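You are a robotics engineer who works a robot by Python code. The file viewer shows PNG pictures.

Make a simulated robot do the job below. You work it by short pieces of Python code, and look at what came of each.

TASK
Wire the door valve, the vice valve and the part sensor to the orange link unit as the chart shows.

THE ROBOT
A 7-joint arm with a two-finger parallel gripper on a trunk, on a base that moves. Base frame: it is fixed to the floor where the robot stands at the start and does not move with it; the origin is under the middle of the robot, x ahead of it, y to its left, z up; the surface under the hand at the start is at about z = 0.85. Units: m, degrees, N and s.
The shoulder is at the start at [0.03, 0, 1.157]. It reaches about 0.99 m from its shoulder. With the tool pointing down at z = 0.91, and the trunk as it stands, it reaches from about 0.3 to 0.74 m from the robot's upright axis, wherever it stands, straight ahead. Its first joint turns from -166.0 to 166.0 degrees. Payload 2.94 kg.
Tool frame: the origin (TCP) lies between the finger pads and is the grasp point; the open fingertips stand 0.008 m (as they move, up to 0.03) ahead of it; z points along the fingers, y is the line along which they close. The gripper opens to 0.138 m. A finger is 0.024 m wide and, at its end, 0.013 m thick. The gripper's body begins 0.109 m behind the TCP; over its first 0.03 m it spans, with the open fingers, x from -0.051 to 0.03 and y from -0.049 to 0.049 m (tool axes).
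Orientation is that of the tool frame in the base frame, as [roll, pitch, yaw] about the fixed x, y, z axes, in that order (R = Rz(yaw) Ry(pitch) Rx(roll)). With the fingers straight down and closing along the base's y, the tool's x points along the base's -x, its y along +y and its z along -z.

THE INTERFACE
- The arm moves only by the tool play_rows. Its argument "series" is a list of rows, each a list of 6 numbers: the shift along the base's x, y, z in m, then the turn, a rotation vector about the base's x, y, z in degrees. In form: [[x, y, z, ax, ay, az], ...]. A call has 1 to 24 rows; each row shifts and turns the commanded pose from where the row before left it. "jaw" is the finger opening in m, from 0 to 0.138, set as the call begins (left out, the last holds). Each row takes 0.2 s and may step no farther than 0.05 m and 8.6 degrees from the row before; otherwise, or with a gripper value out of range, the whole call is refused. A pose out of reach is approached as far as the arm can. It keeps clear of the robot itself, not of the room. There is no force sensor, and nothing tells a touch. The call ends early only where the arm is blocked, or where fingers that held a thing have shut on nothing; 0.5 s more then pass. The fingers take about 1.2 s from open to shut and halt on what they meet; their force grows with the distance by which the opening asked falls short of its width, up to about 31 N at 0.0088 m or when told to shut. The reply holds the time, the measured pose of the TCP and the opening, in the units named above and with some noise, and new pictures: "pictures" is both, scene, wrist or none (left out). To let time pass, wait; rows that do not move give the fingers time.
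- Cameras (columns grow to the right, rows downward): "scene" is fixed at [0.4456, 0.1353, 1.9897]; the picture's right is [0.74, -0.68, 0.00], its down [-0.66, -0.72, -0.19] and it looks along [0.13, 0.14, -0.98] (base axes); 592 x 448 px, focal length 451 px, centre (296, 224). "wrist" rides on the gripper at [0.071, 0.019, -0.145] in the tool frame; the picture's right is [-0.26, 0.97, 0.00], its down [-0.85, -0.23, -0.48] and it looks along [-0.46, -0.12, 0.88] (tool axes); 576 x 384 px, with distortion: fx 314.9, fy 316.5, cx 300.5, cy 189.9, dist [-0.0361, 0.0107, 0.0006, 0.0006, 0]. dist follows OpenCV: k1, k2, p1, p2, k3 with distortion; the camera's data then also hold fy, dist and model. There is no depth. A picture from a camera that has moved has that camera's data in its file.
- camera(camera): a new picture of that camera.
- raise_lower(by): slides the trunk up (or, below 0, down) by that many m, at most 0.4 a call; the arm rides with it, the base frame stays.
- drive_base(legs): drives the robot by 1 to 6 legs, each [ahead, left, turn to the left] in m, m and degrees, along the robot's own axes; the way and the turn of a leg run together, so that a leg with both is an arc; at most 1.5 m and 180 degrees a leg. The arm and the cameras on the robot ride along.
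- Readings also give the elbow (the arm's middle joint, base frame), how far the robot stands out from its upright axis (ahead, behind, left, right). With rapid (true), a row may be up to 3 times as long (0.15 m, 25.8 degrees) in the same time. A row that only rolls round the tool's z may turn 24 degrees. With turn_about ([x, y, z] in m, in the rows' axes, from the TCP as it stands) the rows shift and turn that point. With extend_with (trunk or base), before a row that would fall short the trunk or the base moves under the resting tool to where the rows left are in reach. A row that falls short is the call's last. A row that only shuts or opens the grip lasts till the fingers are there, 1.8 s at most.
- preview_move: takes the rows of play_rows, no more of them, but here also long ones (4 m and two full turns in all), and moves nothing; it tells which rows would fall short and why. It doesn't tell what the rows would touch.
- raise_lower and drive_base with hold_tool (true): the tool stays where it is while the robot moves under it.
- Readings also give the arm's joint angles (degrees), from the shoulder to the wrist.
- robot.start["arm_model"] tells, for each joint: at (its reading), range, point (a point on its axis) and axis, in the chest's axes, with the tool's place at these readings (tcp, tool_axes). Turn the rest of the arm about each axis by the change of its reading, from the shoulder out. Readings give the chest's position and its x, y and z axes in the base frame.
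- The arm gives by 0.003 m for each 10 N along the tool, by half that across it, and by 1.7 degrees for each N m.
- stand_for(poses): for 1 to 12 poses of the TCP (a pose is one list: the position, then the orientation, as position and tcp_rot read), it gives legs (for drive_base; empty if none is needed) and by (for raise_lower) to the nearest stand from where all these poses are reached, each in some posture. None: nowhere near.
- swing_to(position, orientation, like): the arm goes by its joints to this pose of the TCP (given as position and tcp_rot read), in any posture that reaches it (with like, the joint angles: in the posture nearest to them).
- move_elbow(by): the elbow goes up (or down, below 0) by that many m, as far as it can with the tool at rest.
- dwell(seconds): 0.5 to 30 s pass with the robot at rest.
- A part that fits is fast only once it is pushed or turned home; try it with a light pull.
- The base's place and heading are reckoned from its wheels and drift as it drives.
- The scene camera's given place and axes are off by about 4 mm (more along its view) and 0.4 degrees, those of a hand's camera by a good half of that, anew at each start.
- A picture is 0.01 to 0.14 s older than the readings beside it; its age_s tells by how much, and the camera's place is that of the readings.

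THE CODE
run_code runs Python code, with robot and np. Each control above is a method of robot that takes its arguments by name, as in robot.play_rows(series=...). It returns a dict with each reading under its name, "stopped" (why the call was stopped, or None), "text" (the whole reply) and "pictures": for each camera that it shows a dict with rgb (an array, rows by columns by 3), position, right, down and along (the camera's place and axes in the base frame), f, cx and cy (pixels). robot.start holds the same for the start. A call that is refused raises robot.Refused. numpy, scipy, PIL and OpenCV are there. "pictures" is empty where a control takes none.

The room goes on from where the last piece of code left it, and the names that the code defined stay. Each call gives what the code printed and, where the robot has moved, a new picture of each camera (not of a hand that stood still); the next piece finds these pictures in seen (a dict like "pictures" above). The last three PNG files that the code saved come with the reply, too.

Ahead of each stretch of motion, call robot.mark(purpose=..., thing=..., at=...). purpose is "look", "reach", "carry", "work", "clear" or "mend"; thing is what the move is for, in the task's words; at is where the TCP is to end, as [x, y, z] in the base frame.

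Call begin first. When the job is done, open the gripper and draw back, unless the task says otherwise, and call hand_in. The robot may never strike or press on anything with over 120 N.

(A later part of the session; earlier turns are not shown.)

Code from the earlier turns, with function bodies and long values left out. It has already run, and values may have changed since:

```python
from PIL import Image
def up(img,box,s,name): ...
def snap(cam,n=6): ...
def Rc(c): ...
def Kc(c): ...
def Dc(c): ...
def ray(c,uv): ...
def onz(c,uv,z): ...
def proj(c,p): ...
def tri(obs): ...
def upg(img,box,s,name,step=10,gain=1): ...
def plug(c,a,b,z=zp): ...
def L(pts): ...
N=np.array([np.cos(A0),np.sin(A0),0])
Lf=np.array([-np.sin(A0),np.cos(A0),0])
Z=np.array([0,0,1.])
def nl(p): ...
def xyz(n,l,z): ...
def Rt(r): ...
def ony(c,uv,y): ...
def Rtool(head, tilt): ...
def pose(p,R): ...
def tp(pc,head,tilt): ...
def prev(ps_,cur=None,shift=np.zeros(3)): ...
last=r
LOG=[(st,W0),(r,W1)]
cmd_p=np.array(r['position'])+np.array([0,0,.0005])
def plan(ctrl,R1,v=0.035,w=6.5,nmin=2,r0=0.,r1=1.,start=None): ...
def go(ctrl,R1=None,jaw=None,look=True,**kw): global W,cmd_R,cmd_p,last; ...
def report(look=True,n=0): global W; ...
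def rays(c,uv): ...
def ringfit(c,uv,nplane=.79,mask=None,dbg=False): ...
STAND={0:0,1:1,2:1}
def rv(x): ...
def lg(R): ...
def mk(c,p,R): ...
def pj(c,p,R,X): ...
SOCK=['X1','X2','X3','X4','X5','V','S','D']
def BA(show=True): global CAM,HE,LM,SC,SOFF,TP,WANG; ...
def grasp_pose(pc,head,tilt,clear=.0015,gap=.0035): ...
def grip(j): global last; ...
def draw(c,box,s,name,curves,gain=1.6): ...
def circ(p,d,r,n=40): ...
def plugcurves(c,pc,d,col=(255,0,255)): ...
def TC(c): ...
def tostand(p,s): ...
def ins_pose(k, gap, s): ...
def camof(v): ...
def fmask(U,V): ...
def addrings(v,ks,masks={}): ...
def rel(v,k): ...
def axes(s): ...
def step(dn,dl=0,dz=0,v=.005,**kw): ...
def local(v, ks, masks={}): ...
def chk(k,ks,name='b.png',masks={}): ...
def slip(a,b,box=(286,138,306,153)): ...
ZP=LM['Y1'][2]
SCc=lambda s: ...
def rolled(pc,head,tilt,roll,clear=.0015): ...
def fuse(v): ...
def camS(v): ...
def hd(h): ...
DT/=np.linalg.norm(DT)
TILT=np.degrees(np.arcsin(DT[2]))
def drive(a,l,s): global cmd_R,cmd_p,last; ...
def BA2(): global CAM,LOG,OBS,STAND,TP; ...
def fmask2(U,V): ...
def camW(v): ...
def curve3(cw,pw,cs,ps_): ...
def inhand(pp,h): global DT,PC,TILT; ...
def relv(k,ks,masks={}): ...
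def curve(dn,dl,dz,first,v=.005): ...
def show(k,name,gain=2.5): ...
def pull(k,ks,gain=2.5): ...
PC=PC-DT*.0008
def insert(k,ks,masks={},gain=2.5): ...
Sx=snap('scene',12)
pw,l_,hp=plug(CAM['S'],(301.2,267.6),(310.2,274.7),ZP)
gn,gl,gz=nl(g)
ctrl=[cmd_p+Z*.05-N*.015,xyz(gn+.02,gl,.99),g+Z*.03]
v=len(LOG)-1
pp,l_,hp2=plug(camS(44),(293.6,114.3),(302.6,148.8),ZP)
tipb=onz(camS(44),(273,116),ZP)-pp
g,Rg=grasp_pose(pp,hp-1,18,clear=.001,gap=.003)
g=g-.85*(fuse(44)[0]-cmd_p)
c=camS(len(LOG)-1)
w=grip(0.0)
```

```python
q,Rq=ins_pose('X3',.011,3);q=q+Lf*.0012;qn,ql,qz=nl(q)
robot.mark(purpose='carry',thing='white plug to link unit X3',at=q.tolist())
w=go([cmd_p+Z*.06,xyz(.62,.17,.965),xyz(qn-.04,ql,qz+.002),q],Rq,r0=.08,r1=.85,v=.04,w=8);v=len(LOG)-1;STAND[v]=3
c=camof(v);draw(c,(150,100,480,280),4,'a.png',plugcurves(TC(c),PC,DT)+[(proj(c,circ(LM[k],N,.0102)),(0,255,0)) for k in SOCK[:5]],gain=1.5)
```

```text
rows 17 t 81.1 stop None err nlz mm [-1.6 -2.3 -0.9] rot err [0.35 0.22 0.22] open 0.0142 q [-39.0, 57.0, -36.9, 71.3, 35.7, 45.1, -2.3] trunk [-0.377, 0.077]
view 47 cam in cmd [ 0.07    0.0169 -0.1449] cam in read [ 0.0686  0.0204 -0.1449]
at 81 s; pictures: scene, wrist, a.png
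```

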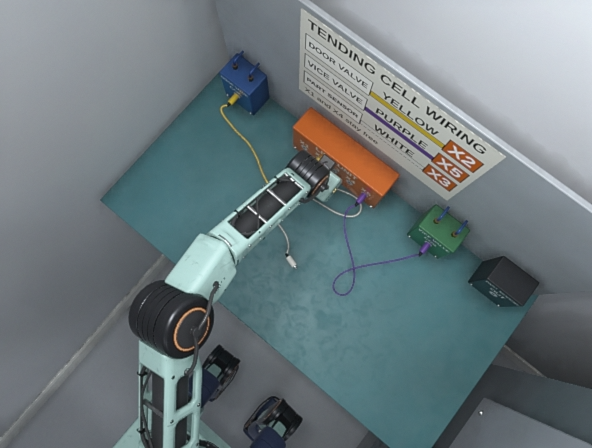

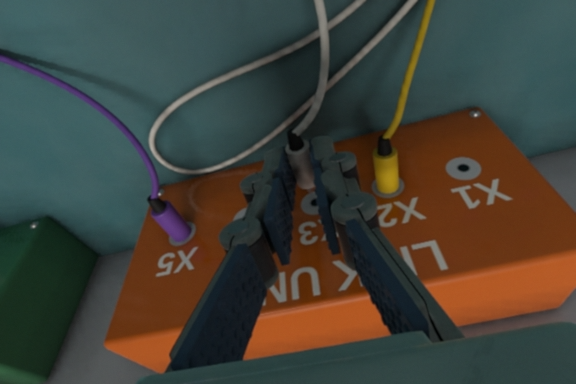

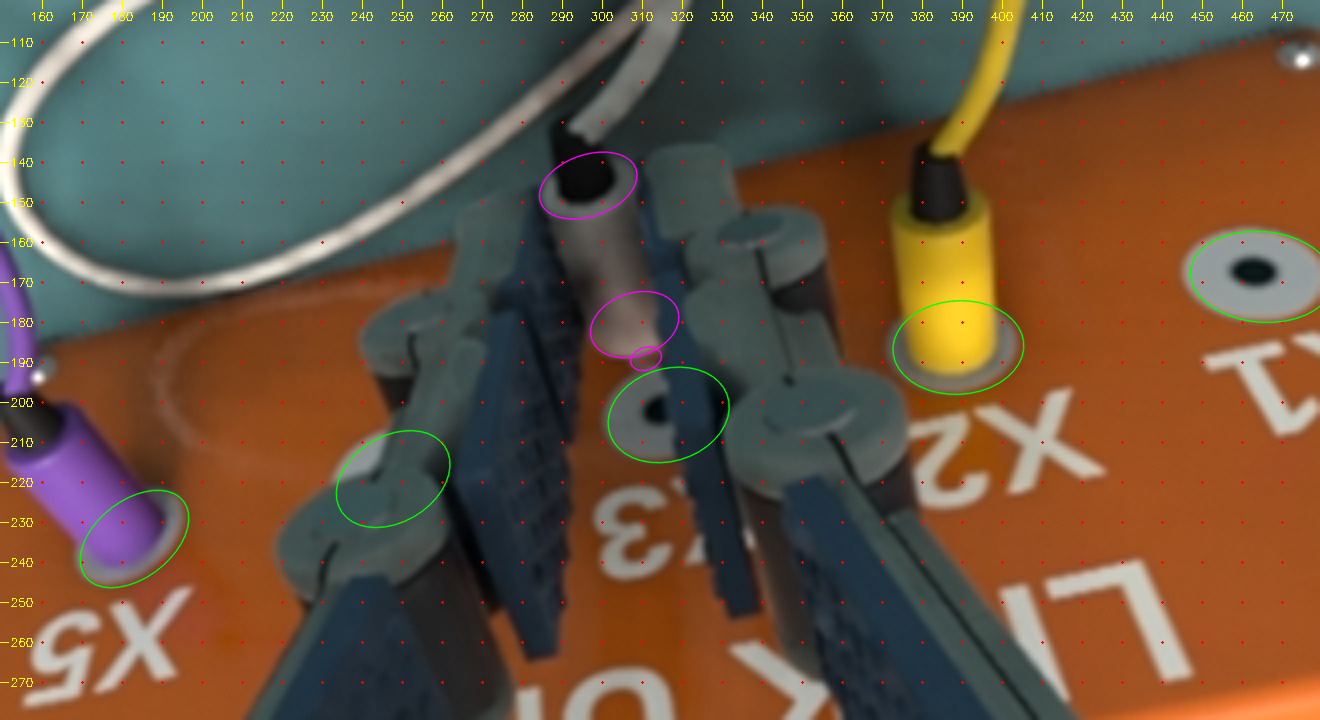

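```python
addrings(47,['X1','X3'],{'X3':fmask});BA2()
robot.mark(purpose='work',thing='white plug into link unit X3',at=ins_pose('X3',-.008,3)[0].tolist())
e=insert('X3',['X1','X3'],{'X3':fmask},gain=1.8)
```

```text
[462.8 167.7] [462.79 167.69] [-0.    0.    3.23 10.24  0.98] 3.0
[315.3 202. ] [315.26 202.04] [0.000e+00 1.000e-02 3.340e+00 1.026e+01 9.900e-01] 2.5
views [0, 1, 2, 3, 5, 6, 7, 16, 17, 18, 27, 28, 38, 39, 47]
he [ 0.18 -1.    3.02 -0.15  0.11 -0.11] hn [-0.3  -0.04  0.01 -0.04 -0.01  0.03] sc [ 2.68  0.46 -3.62 -0.01  0.14 -0.28] 
stands [[1.8, 0.11, -0.03], [-0.0, 0.0, -0.0], [-0.16, -0.67, 0.07], [0.24, -0.4, 0.17]] pl [ 0.23  4.93 -3.58 -4.89 -5.13] fz [[-0.86, -0.13], [0.26, 0.05]] [-0.31]
big [] fin [[-0.3, -0.3], [-0.2, -0.2], [-0.3, 0.1], [-0.4, -0.1], [-0.0, -0.3], [0.3, -0.2], [-0.1, 0.4]]
chi2 134.7 dof 238 sd he [0.38 0.25 0.85 0.06 0.06 0.05] sd pl [0.08 0.38 0.83 1.08 1.01] sd fz [[1.15, 0.32], [1.42, 0.23]]
D [0.7929 0.5381 0.9084]; S [ 0.7962 -0.2619  0.9083]; V [ 0.7955 -0.0718  0.9083]; X1 [0.7937 0.3142 0.9084]; X2 [0.7939 0.2661 0.9084]; X3 [0.7941 0.2182 0.9084]; X4 [0.7943 0.1701 0.9084]; X5 [0.7944 0.1222 0.9084]; Y1 [0.7653 0.0494 0.8561]; Y2 [0.8007 0.0321 0.8561]; 
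chi2 18.2 tcp-cmd [-0.7 -1.6 -0.5]
tip-socket mm (n,l,z) [-12.21   0.04  -0.47] yaw,pitch [ 0.18 -0.18]
rows 7 t 82.8 stop None err nlz mm [-4.3 -1.6  1.4] rot err [0.2  0.6  0.09] open 0.0142 q [-37.0, 59.7, -36.8, 65.4, 35.3, 48.4, -0.9] trunk [-0.377, 0.077]
view 48 cam in cmd [ 0.0719  0.0174 -0.1485] cam in read [ 0.0697  0.0198 -0.145 ]
chi2 8.0 tcp-cmd [-4.2 -1.3  0.8]
tip-socket mm (n,l,z) [2.32 0.22 0.79] yaw,pitch [ 0.11 -0.68]
slip [-0.11 -0.2 ]
rows 6 t 84.1 stop None err nlz mm [-8.3 -2.4  1. ] rot err [ 0.13  1.1  -0.01] open 0.0142 q [-36.0, 60.9, -36.7, 62.7, 35.1, 50.1, -0.2] trunk [-0.377, 0.077]
view 49 cam in cmd [ 0.0741  0.0171 -0.1506] cam in read [ 0.0692  0.02   -0.1458]
chi2 9.4 tcp-cmd [-7.6 -1.6  1.4]
tip-socket mm (n,l,z) [ 7.25 -0.07  0.85] yaw,pitch [ 0.08 -1.11]
slip [-0.13 -0.23]
at 84 s; pictures: scene, wrist, a.png, b.png
```

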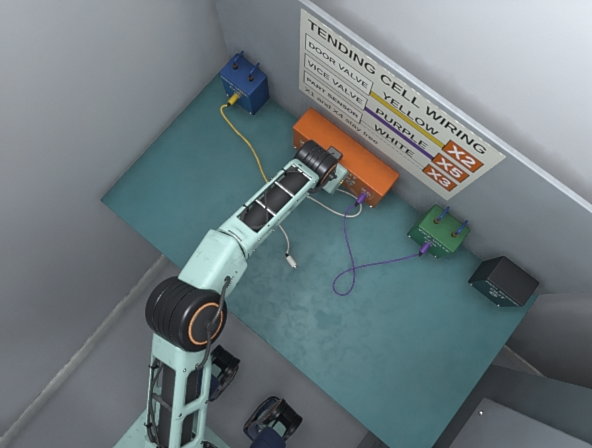

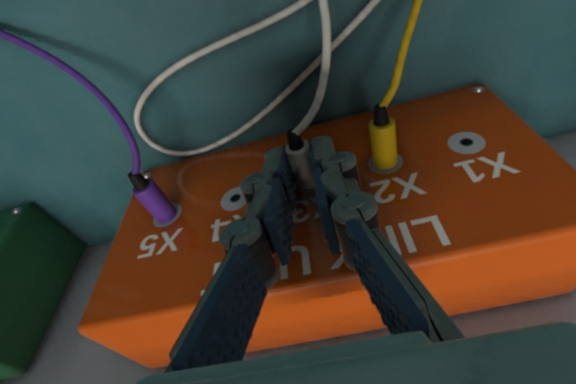

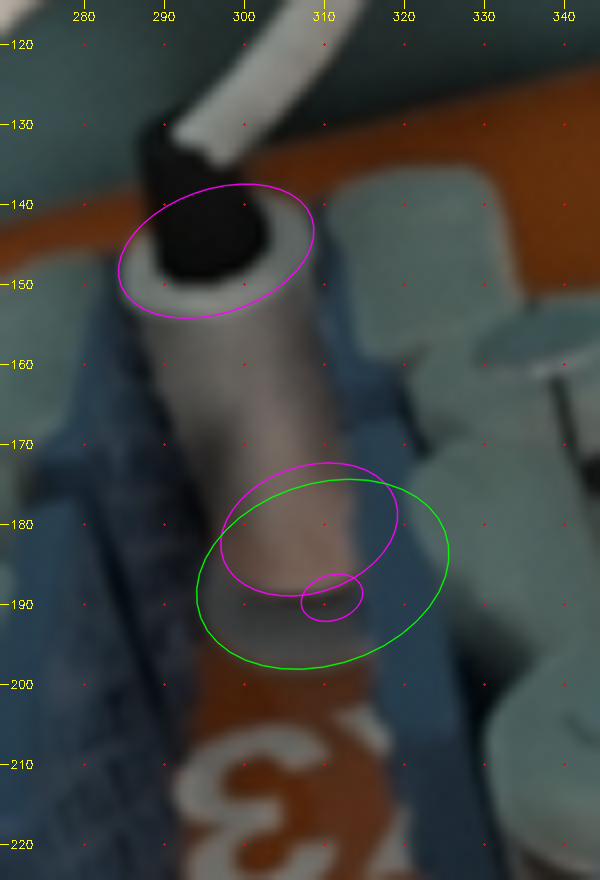

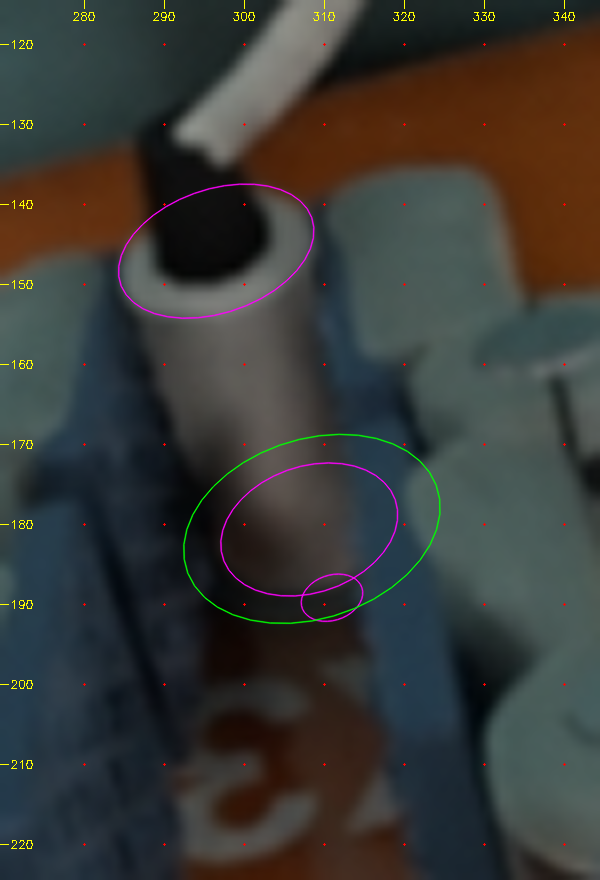

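```python
e=pull('X3',['X1'],gain=1.8)
Sx=snap('scene',8)
upg(Sx['rgb'],(265,215,325,285),12,'b.png',gain=1.0)
```

```text
rows 4 t 85.1 stop None err nlz mm [ 1.4 -2.4  0.2] rot err [ 0.19 -0.01 -0.04] open 0.0142 q [-36.9, 59.6, -36.7, 65.5, 35.2, 47.5, -0.8] trunk [-0.377, 0.077]
view 50 cam in cmd [ 0.0672  0.0174 -0.1458] cam in read [ 0.0686  0.0201 -0.146 ]
chi2 17.6 tcp-cmd [ 2.3 -1.5  0.7]
tip-socket mm (n,l,z) [ 7.34 -0.04  1.08] yaw,pitch [0.07 0.03]
at 85 s; pictures: scene, wrist, a.png, b.png
```

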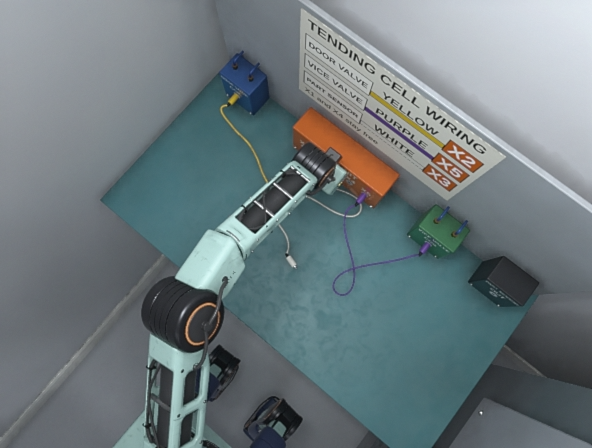

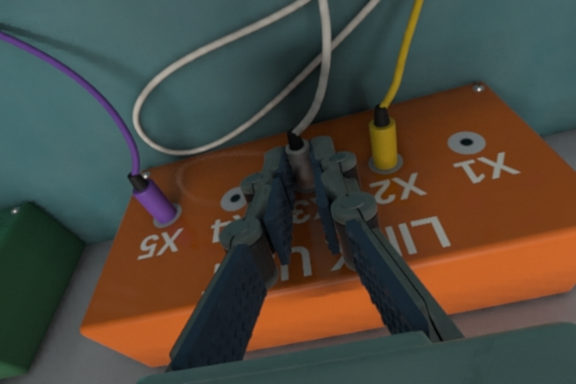

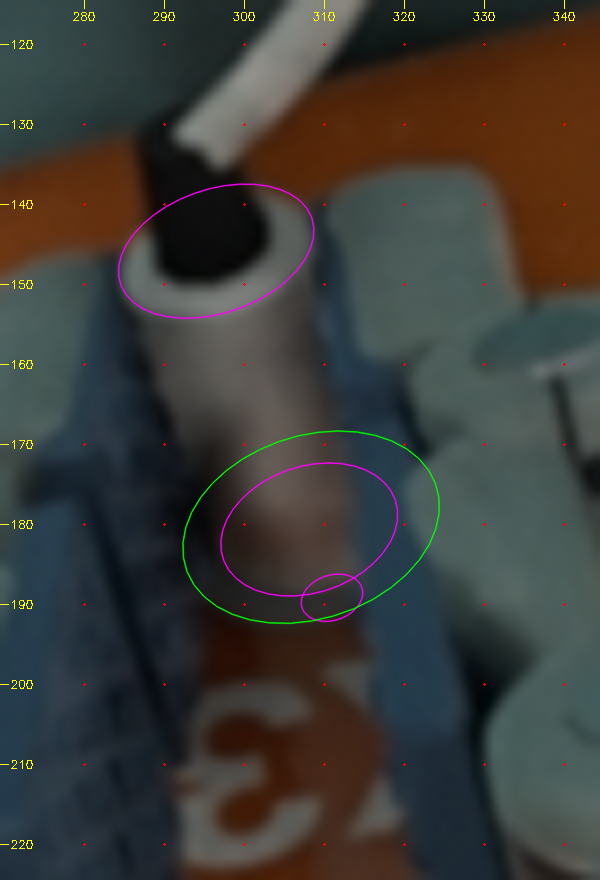

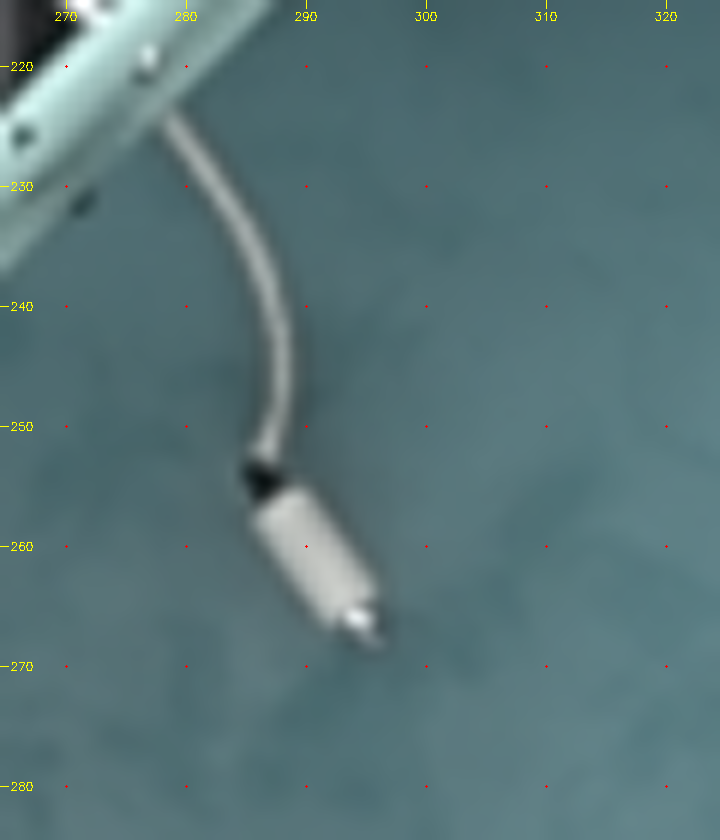

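```python
pw,l_,hp=plug(CAM['S'],(287.7,256.4),(293.9,265.4),ZP);print(nl(pw),l_,hp)
pp=tostand(pw,3);g,Rg=grasp_pose(pp,hp,15,clear=.001,gap=.0035);gn,gl,gz=nl(g)
ctrl=[cmd_p+Z*.06-N*.015,xyz(gn+.02,gl+.01,.99),g+Z*.03]
robot.mark(purpose='clear',thing='white plug in link unit X3',at=ctrl[0].tolist())
w=grip(.025)
robot.mark(purpose='reach',thing='white lead, second plug',at=g.tolist())
w=go(ctrl,Rg,r0=.13,r1=.97,v=.045,w=8.3);v=len(LOG)-1;STAND[v]=3
c=camS(v);draw(c,(240,60,360,190),8,'a.png',plugcurves(c,pp,hd(hp)),gain=1.2)
```

```text
[0.5559 0.16   0.8565] 0.0275 -97.8
rows 0 t 85.6 stop None err nlz mm [-0.8 -1.9  0.2] rot err [-0.13  0.25 -0.03] open 0.0249 q [-37.2, 59.6, -36.8, 65.6, 34.9, 47.9, -0.6] trunk [-0.377, 0.077]
view 51 cam in cmd [ 0.0706  0.0181 -0.1461] cam in read [ 0.0706  0.0197 -0.1453]
rows 18 t 89.5 stop None err nlz mm [-0.4 -0.7  0.6] rot err [ 0.24 -0.42  0.  ] open 0.0249 q [-64.4, 63.2, -64.4, 93.7, 45.9, 65.6, 95.3] trunk [-0.377, 0.077]
view 52 cam in cmd [ 0.0698  0.0205 -0.1455] cam in read [ 0.0715  0.0214 -0.1446]
at 90 s; pictures: scene, wrist, a.png
```

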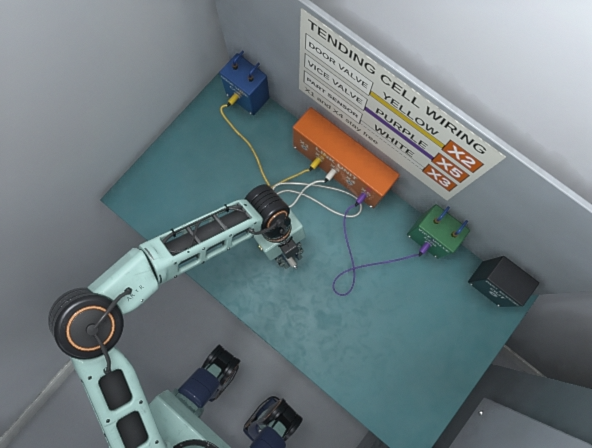

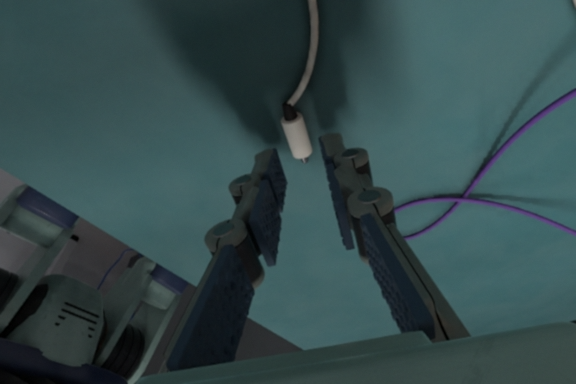

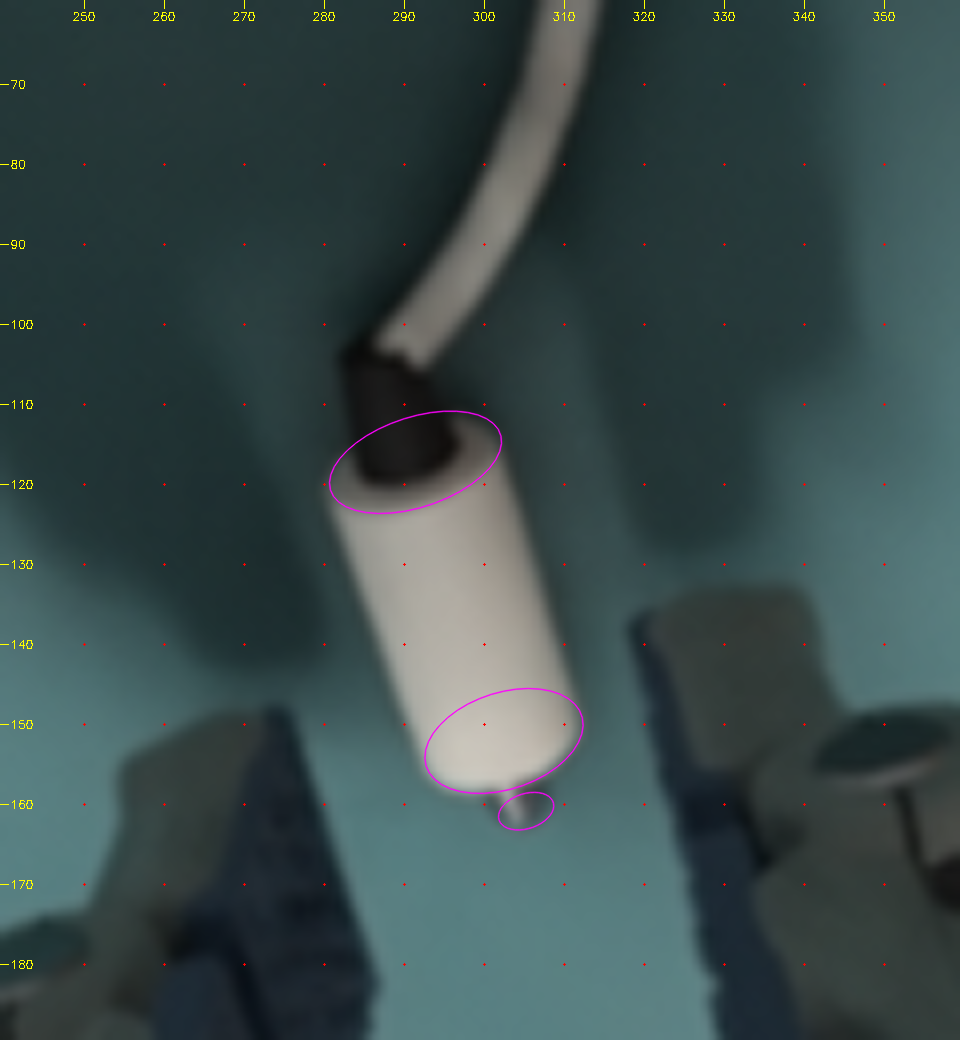

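```python
g=g-.85*(fuse(52)[0]-cmd_p)
w=go([g],Rg,v=.012);STAND[len(LOG)-1]=3
w=grip(0.0);inhand(pp,hp);wref=w
draw(w,(270,115,345,215),8,'a.png',plugcurves(TC(w),PC,DT),gain=1.5)
assert .012<last['opening']<.016
robot.mark(purpose='carry',thing='white plug to the part sensor',at=ins_pose('S',.011,3)[0].tolist())
w=go([cmd_p+Z*.065-Lf*.015,xyz(.61,-.08,.96)],Rtool(-55,TILT),r0=.1,v=.022,w=8);STAND[len(LOG)-1]=3
draw(w,(270,115,345,215),8,'b.png',plugcurves(TC(w),PC,DT),gain=1.5)
Sx=snap('scene',8)
upg(Sx['rgb'],(205,85,445,325),5,'c.png',gain=1.2)
```

```text
rows 4 t 90.9 stop None err nlz mm [ 0.7 -2.4  0.1] rot err [ 0.24 -0.42  0.1 ] open 0.0249 q [-63.5, 65.4, -61.8, 94.0, 47.6, 62.7, 95.2] trunk [-0.377, 0.077]
view 53 cam in cmd [ 0.069   0.0198 -0.1465] cam in read [ 0.0719  0.0194 -0.1464]
rows 0 t 91.7 stop None err nlz mm [ 0.8 -2.5  0.2] rot err [ 0.24 -0.42  0.1 ] open 0.0141 q [-63.4, 65.4, -61.8, 93.9, 47.6, 62.7, 95.2] trunk [-0.377, 0.077]
view 54 cam in cmd [ 0.0689  0.0199 -0.1466] cam in read [ 0.0719  0.0194 -0.1464]
raw [-0.0008 -0.0009  0.0271]
[-0.00077642  0.          0.02712129] 14.833103391649942
rows 15 t 95.2 stop None err nlz mm [-1.  -1.2  0.6] rot err [ 0.39 -0.32  0.13] open 0.0141 q [-36.3, 46.6, -56.9, 102.5, 38.5, 44.1, 28.0] trunk [-0.377, 0.077]
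view 55 cam in cmd [ 0.071   0.0172 -0.1446] cam in read [ 0.0721  0.0199 -0.1439]
at 95 s; pictures: scene, wrist, a.png, b.png, c.png
```

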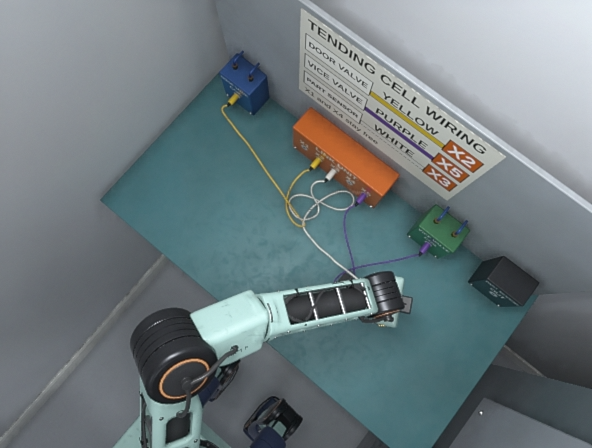

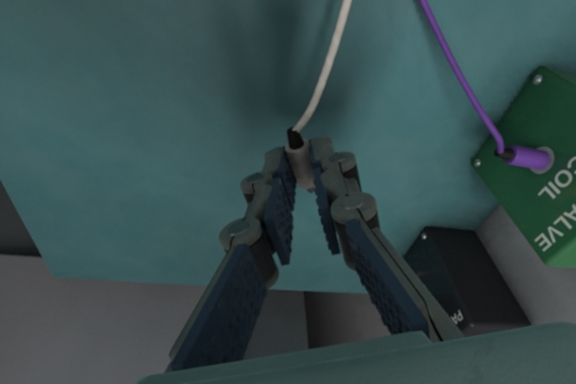

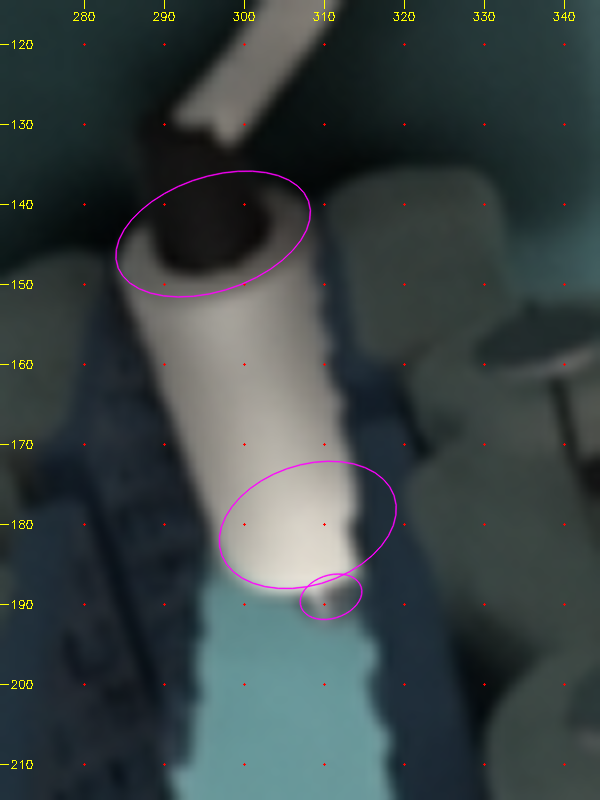

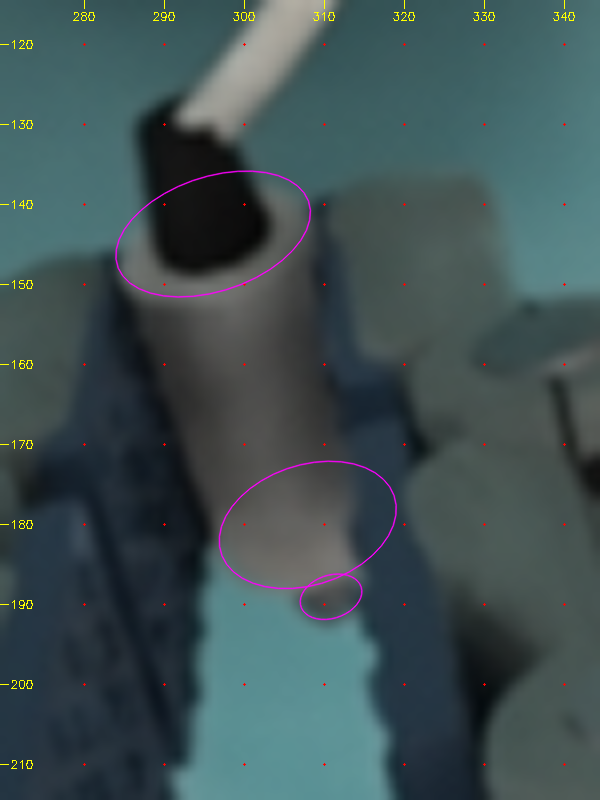

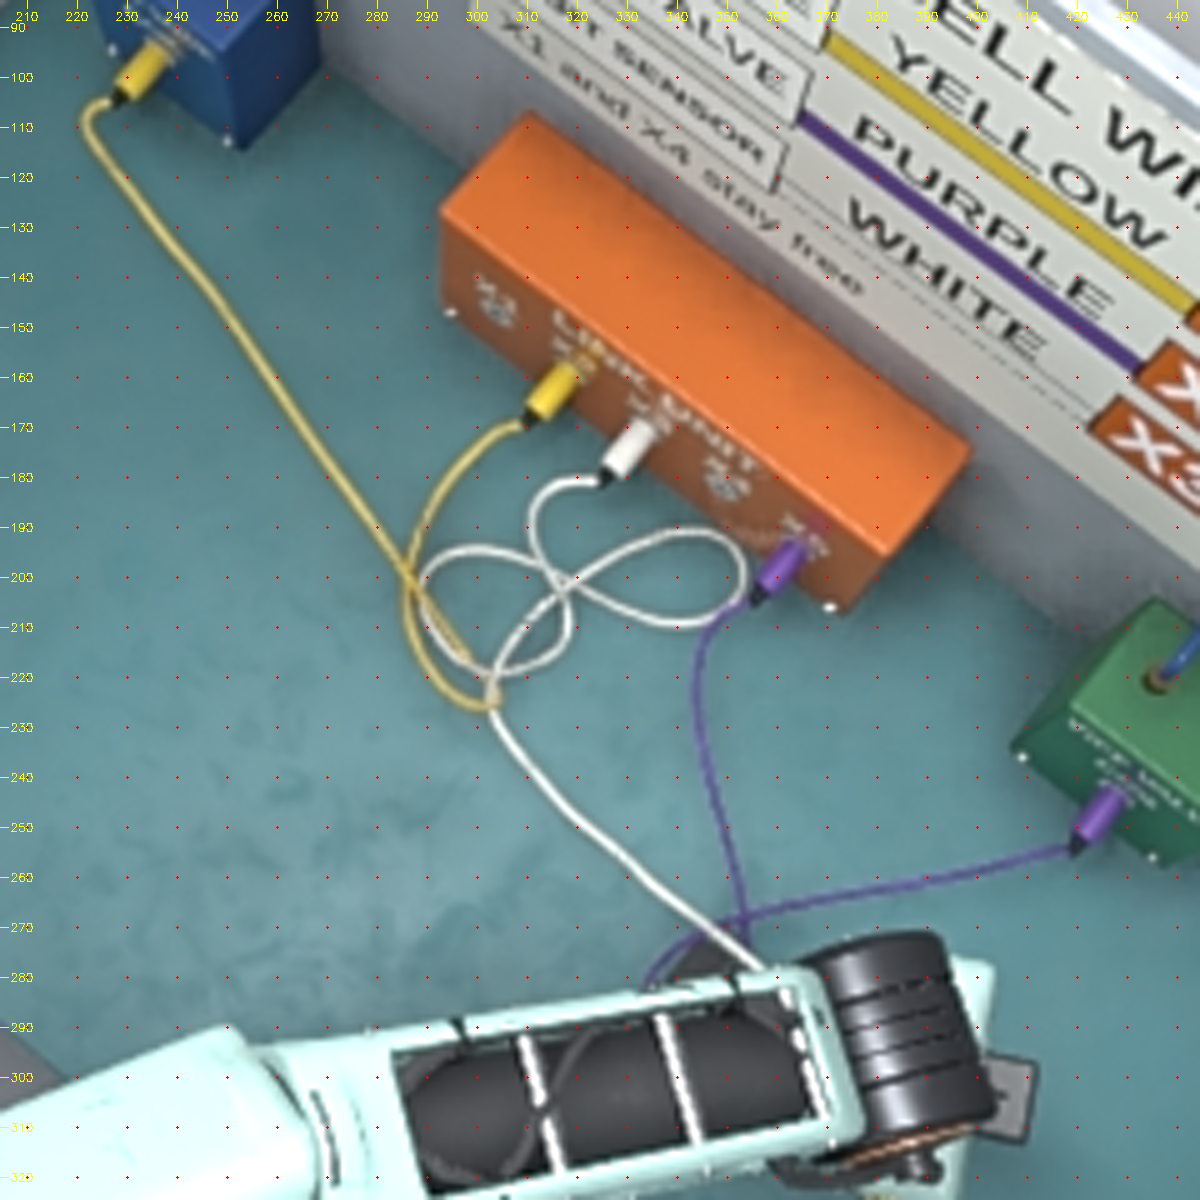

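```python
PC=PC+DT*.0003
q,Rq=ins_pose('S',.011,3);q=q+Lf*.0014;qn,ql,qz=nl(q)
w=go([xyz(.65,ql-.005,.955),xyz(qn-.035,ql-.003,qz+.002),q],Rq,r0=.1,r1=.9,v=.022,w=8);v=len(LOG)-1;STAND[v]=3
addrings(v,['S'],{'S':fmask});BA2();rel(v,'S');show('S','a.png',1.8)
Sx=snap('scene',8)
upg(Sx['rgb'],(205,85,445,325),5,'c.png',gain=1.2)
```

```text
rows 16 t 98.9 stop None err nlz mm [-0.4 -1.9  0. ] rot err [ 0.38  0.09 -0.16] open 0.0141 q [13.4, 62.8, -27.0, 53.0, 36.4, 57.7, -41.5] trunk [-0.377, 0.077]
view 56 cam in cmd [ 0.0706  0.0176 -0.1453] cam in read [ 0.0703  0.02   -0.145 ]
[314.4 201.9] [314.41 201.86] [ 0.    0.    3.37 10.45  0.84] 3.4
views [0, 1, 2, 3, 5, 6, 7, 16, 17, 18, 27, 28, 38, 39, 47, 56]
he [ 0.17 -1.    2.99 -0.14  0.11 -0.1 ] hn [-0.32 -0.    0.03 -0.03 -0.01  0.03] sc [ 2.64  0.51 -3.45 -0.01  0.15 -0.28] 
stands [[1.75, 0.16, -0.04], [-0.0, 0.0, -0.0], [-0.14, -0.68, 0.07], [0.26, -0.41, 0.17]] pl [ 0.23  4.93 -3.55 -4.86 -5.11] fz [[-0.88, -0.13], [0.25, 0.05]] [-0.31]
big [] fin [[-0.3, -0.3], [-0.2, -0.2], [-0.3, 0.1], [-0.4, -0.1], [-0.0, -0.3], [0.3, -0.2], [-0.1, 0.4]]
chi2 138.2 dof 246 sd he [0.38 0.25 0.84 0.06 0.06 0.05] sd pl [0.08 0.37 0.83 1.07 1.01] sd fz [[1.14, 0.32], [1.41, 0.23]]
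D [0.7929 0.5381 0.9085]; S [ 0.7962 -0.2621  0.9082]; V [ 0.7955 -0.0719  0.9083]; X1 [0.7937 0.3142 0.9085]; X2 [0.7939 0.2661 0.9084]; X3 [0.7941 0.2182 0.9084]; X4 [0.7943 0.1701 0.9085]; X5 [0.7944 0.1221 0.9085]; Y1 [0.7652 0.0494 0.8561]; Y2 [0.8007 0.0321 0.8561]; 
tip-socket mm (n,l,z) [-11.39   0.37  -0.15] yaw,pitch [-0.16 -0.11]
at 99 s; pictures: scene, wrist, a.png, c.png
```

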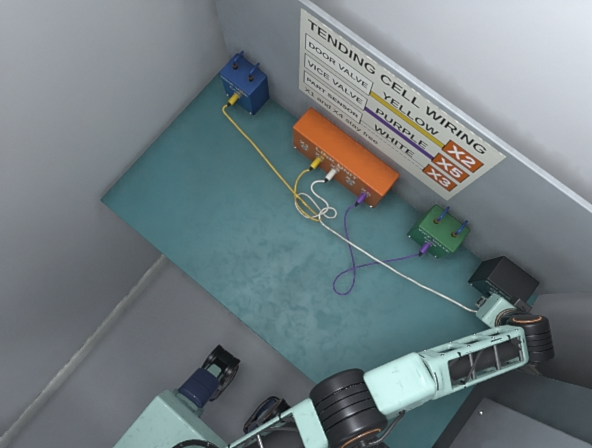

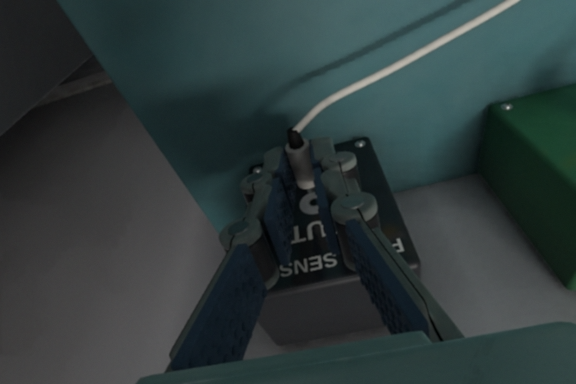

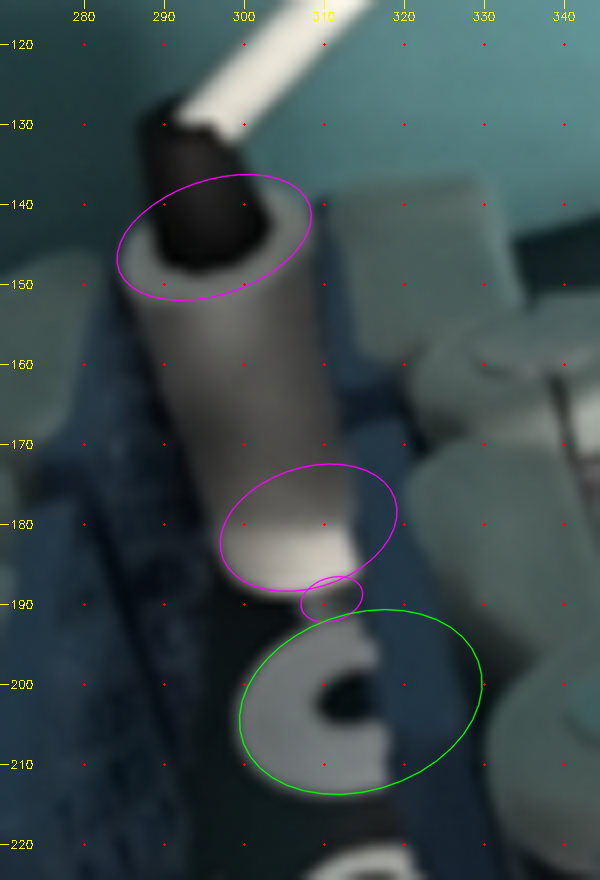

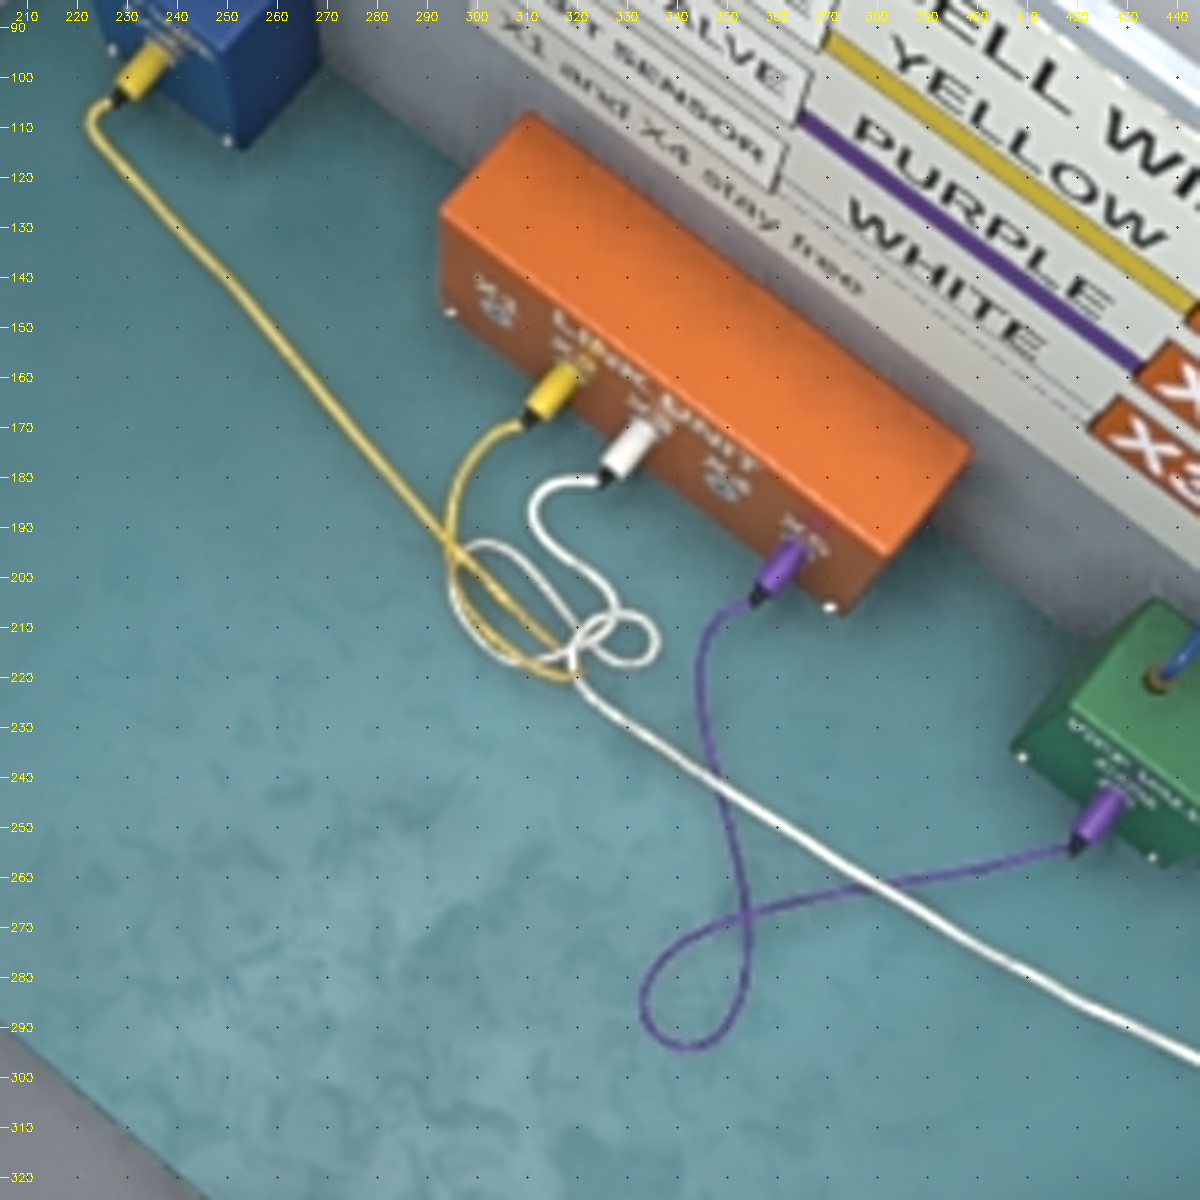

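```python
robot.mark(purpose='work',thing='white plug into the part sensor',at=ins_pose('S',-.008,3)[0].tolist())
e=insert('S',['S'],{'S':fmask},gain=1.8)
```

```text
chi2 3.6 tcp-cmd [-0.2 -1.3 -0.3]
tip-socket mm (n,l,z) [-11.25   0.37  -0.26] yaw,pitch [-0.18 -0.1 ]
rows 7 t 100.3 stop None err nlz mm [-4.5 -2.5  0.1] rot err [ 0.5   0.61 -0.21] open 0.0141 q [14.4, 66.3, -27.2, 45.5, 35.8, 61.4, -38.7] trunk [-0.377, 0.077]
view 57 cam in cmd [ 0.0736  0.0165 -0.1489] cam in read [ 0.0708  0.0198 -0.1468]
chi2 5.1 tcp-cmd [-4.5 -2.2  0.8]
tip-socket mm (n,l,z) [ 1.47 -0.76  0.58] yaw,pitch [-0.16 -0.49]
slip [-0.11 -0.28]
rows 6 t 101.7 stop None err nlz mm [-7.  -1.5  1.5] rot err [ 0.57  0.82 -0.09] open 0.0141 q [15.1, 68.5, -27.3, 41.1, 35.4, 63.6, -37.0] trunk [-0.377, 0.077]
view 58 cam in cmd [ 0.0749  0.0179 -0.1491] cam in read [ 0.0705  0.0206 -0.1447]
chi2 5.6 tcp-cmd [-6.7 -0.8  1.1]
tip-socket mm (n,l,z) [7.63 0.67 0.46] yaw,pitch [-0.12 -0.77]
slip [-0.29 -0.39]
at 102 s; pictures: scene, wrist, a.png, b.png
```

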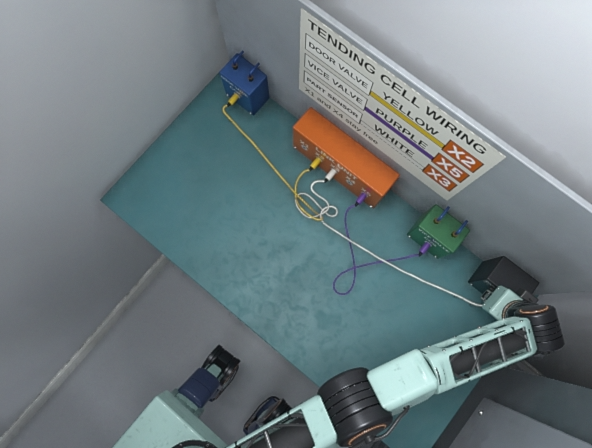

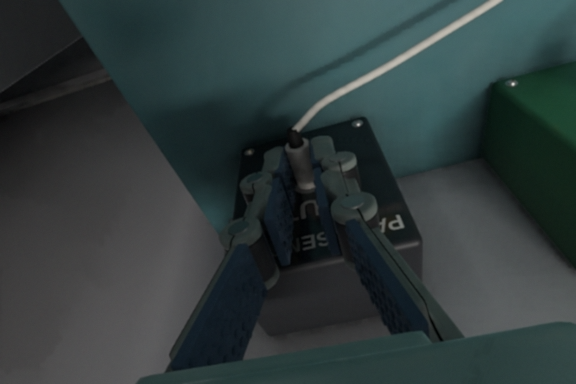

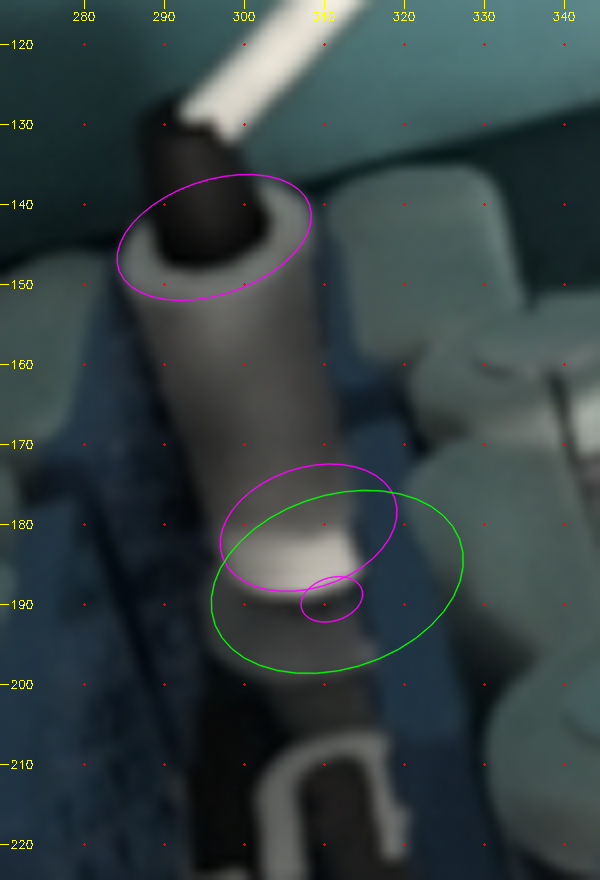

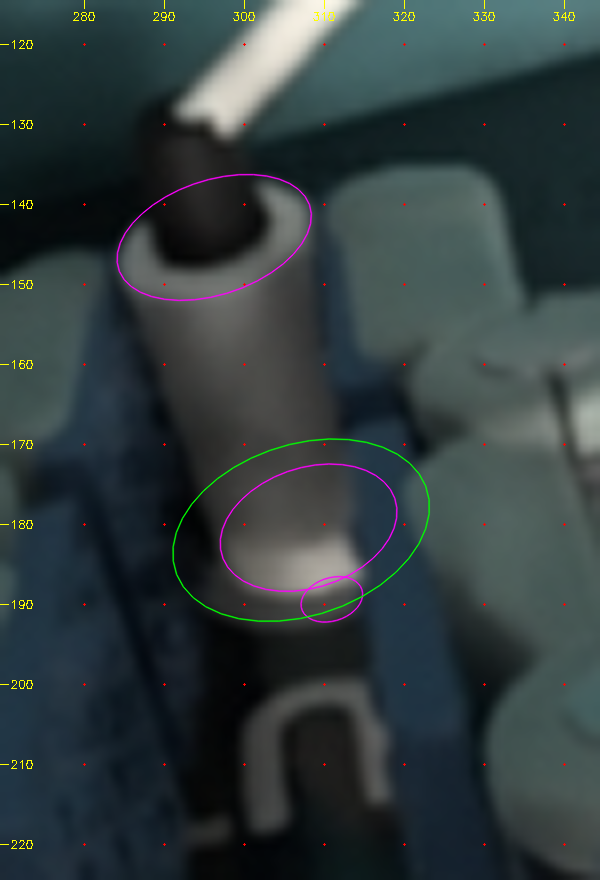

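```python
whome=LOG[-1][1]
e=pull('S',[],gain=1.8);w=LOG[-1][1]
print('face shift px',slip(whome,w,(297,196,317,225)),'plug',slip(whome,w))
```

```text
rows 4 t 102.7 stop None err nlz mm [ 2.  -1.3  0.9] rot err [ 0.42 -0.21 -0.16] open 0.0141 q [14.5, 66.4, -26.9, 45.3, 35.8, 60.7, -38.6] trunk [-0.377, 0.077]
view 59 cam in cmd [ 0.0693  0.0174 -0.145 ] cam in read [ 0.0709  0.0192 -0.1448]
chi2 2.7 tcp-cmd [ 2.  -1.2  0.5]
tip-socket mm (n,l,z) [7.37 0.17 0.63] yaw,pitch [-0.13  0.19]
face shift px [-0.03  0.43] plug [-0.02  0.  ]
at 103 s; pictures: scene, wrist, a.png
```

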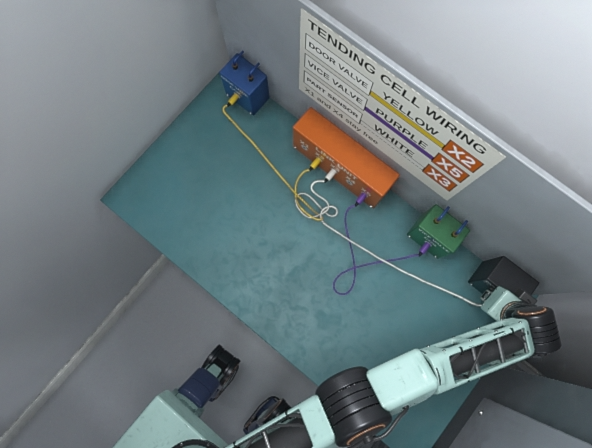

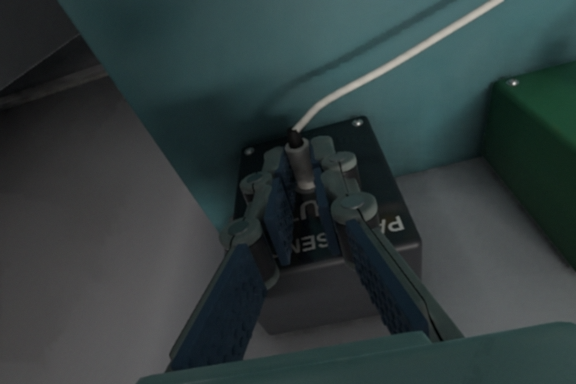

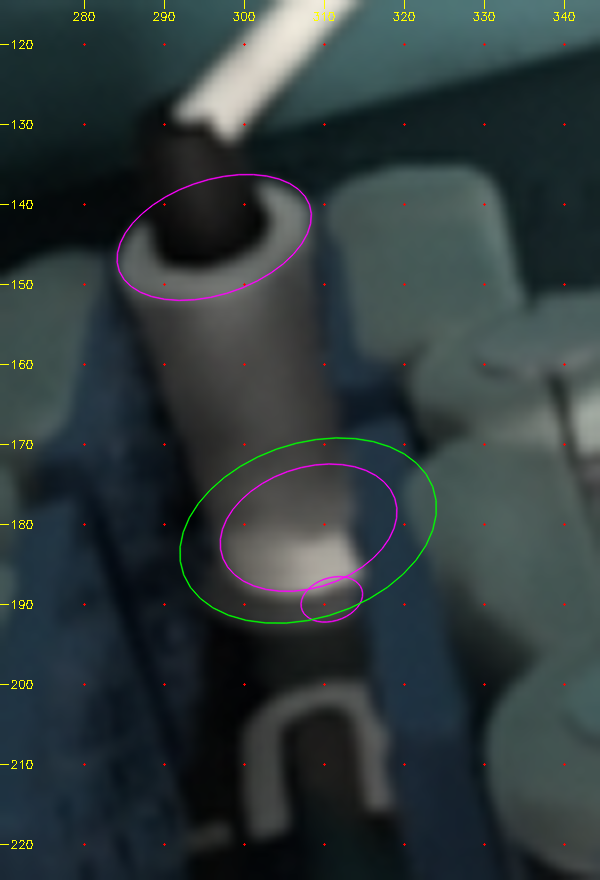

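```python
end=xyz(.55,-.15,1.10)
robot.mark(purpose='clear',thing='white plug in the part sensor',at=end.tolist())
w=grip(.028)
w=go([cmd_p+Z*.08-N*.02,end],jaw=.138,v=.04);v=len(LOG)-1;STAND[v]=3
Sx=snap('scene',12);c=mk(Sx,CAM['S']['position'],Rc(CAM['S']));n_=hd(WANG)
cv=sum([plugcurves(c,LM[k]-n_*.014,n_)[:1] for k in['D','X2','X3','X5','V','S']],[])
ims=[]
for k in['D','X2','X3','X5','V','S']:
    u=proj(c,LM[k]-n_*.014).round().astype(int);draw(c,(u[0]-16,u[1]-16,u[0]+16,u[1]+16),12,'t.png',cv,gain=1.3);ims.append(np.array(Image.open('t.png')))
Image.fromarray(np.vstack([np.hstack(ims[:3]),np.hstack(ims[3:])])).save('t.png')
upg(Sx['rgb'],(200,0,550,340),3,'c.png',step=50,gain=1.2)
upg(w['rgb'],(0,0,576,384),2,'a.png',step=100,gain=1.4)
```

```text
rows 0 t 103.5 stop None err nlz mm [-1.2 -2.4  0. ] rot err [-0.    0.03 -0.16] open 0.0275 q [14.3, 66.3, -27.1, 45.7, 35.5, 60.7, -38.6] trunk [-0.377, 0.077]
view 60 cam in cmd [ 0.071   0.0183 -0.1468] cam in read [ 0.07    0.0204 -0.1464]
rows 11 t 106.1 stop None err nlz mm [-0.9 -1.2  0.1] rot err [ 0.14  0.36 -0.01] open 0.1374 q [-8.5, 14.7, -36.8, 106.6, 20.3, 50.2, -38.5] trunk [-0.377, 0.077]
view 61 cam in cmd [ 0.0704  0.0176 -0.1455] cam in read [ 0.0704  0.0192 -0.1447]
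at 106 s; pictures: scene, wrist, t.png, c.png, a.png
```

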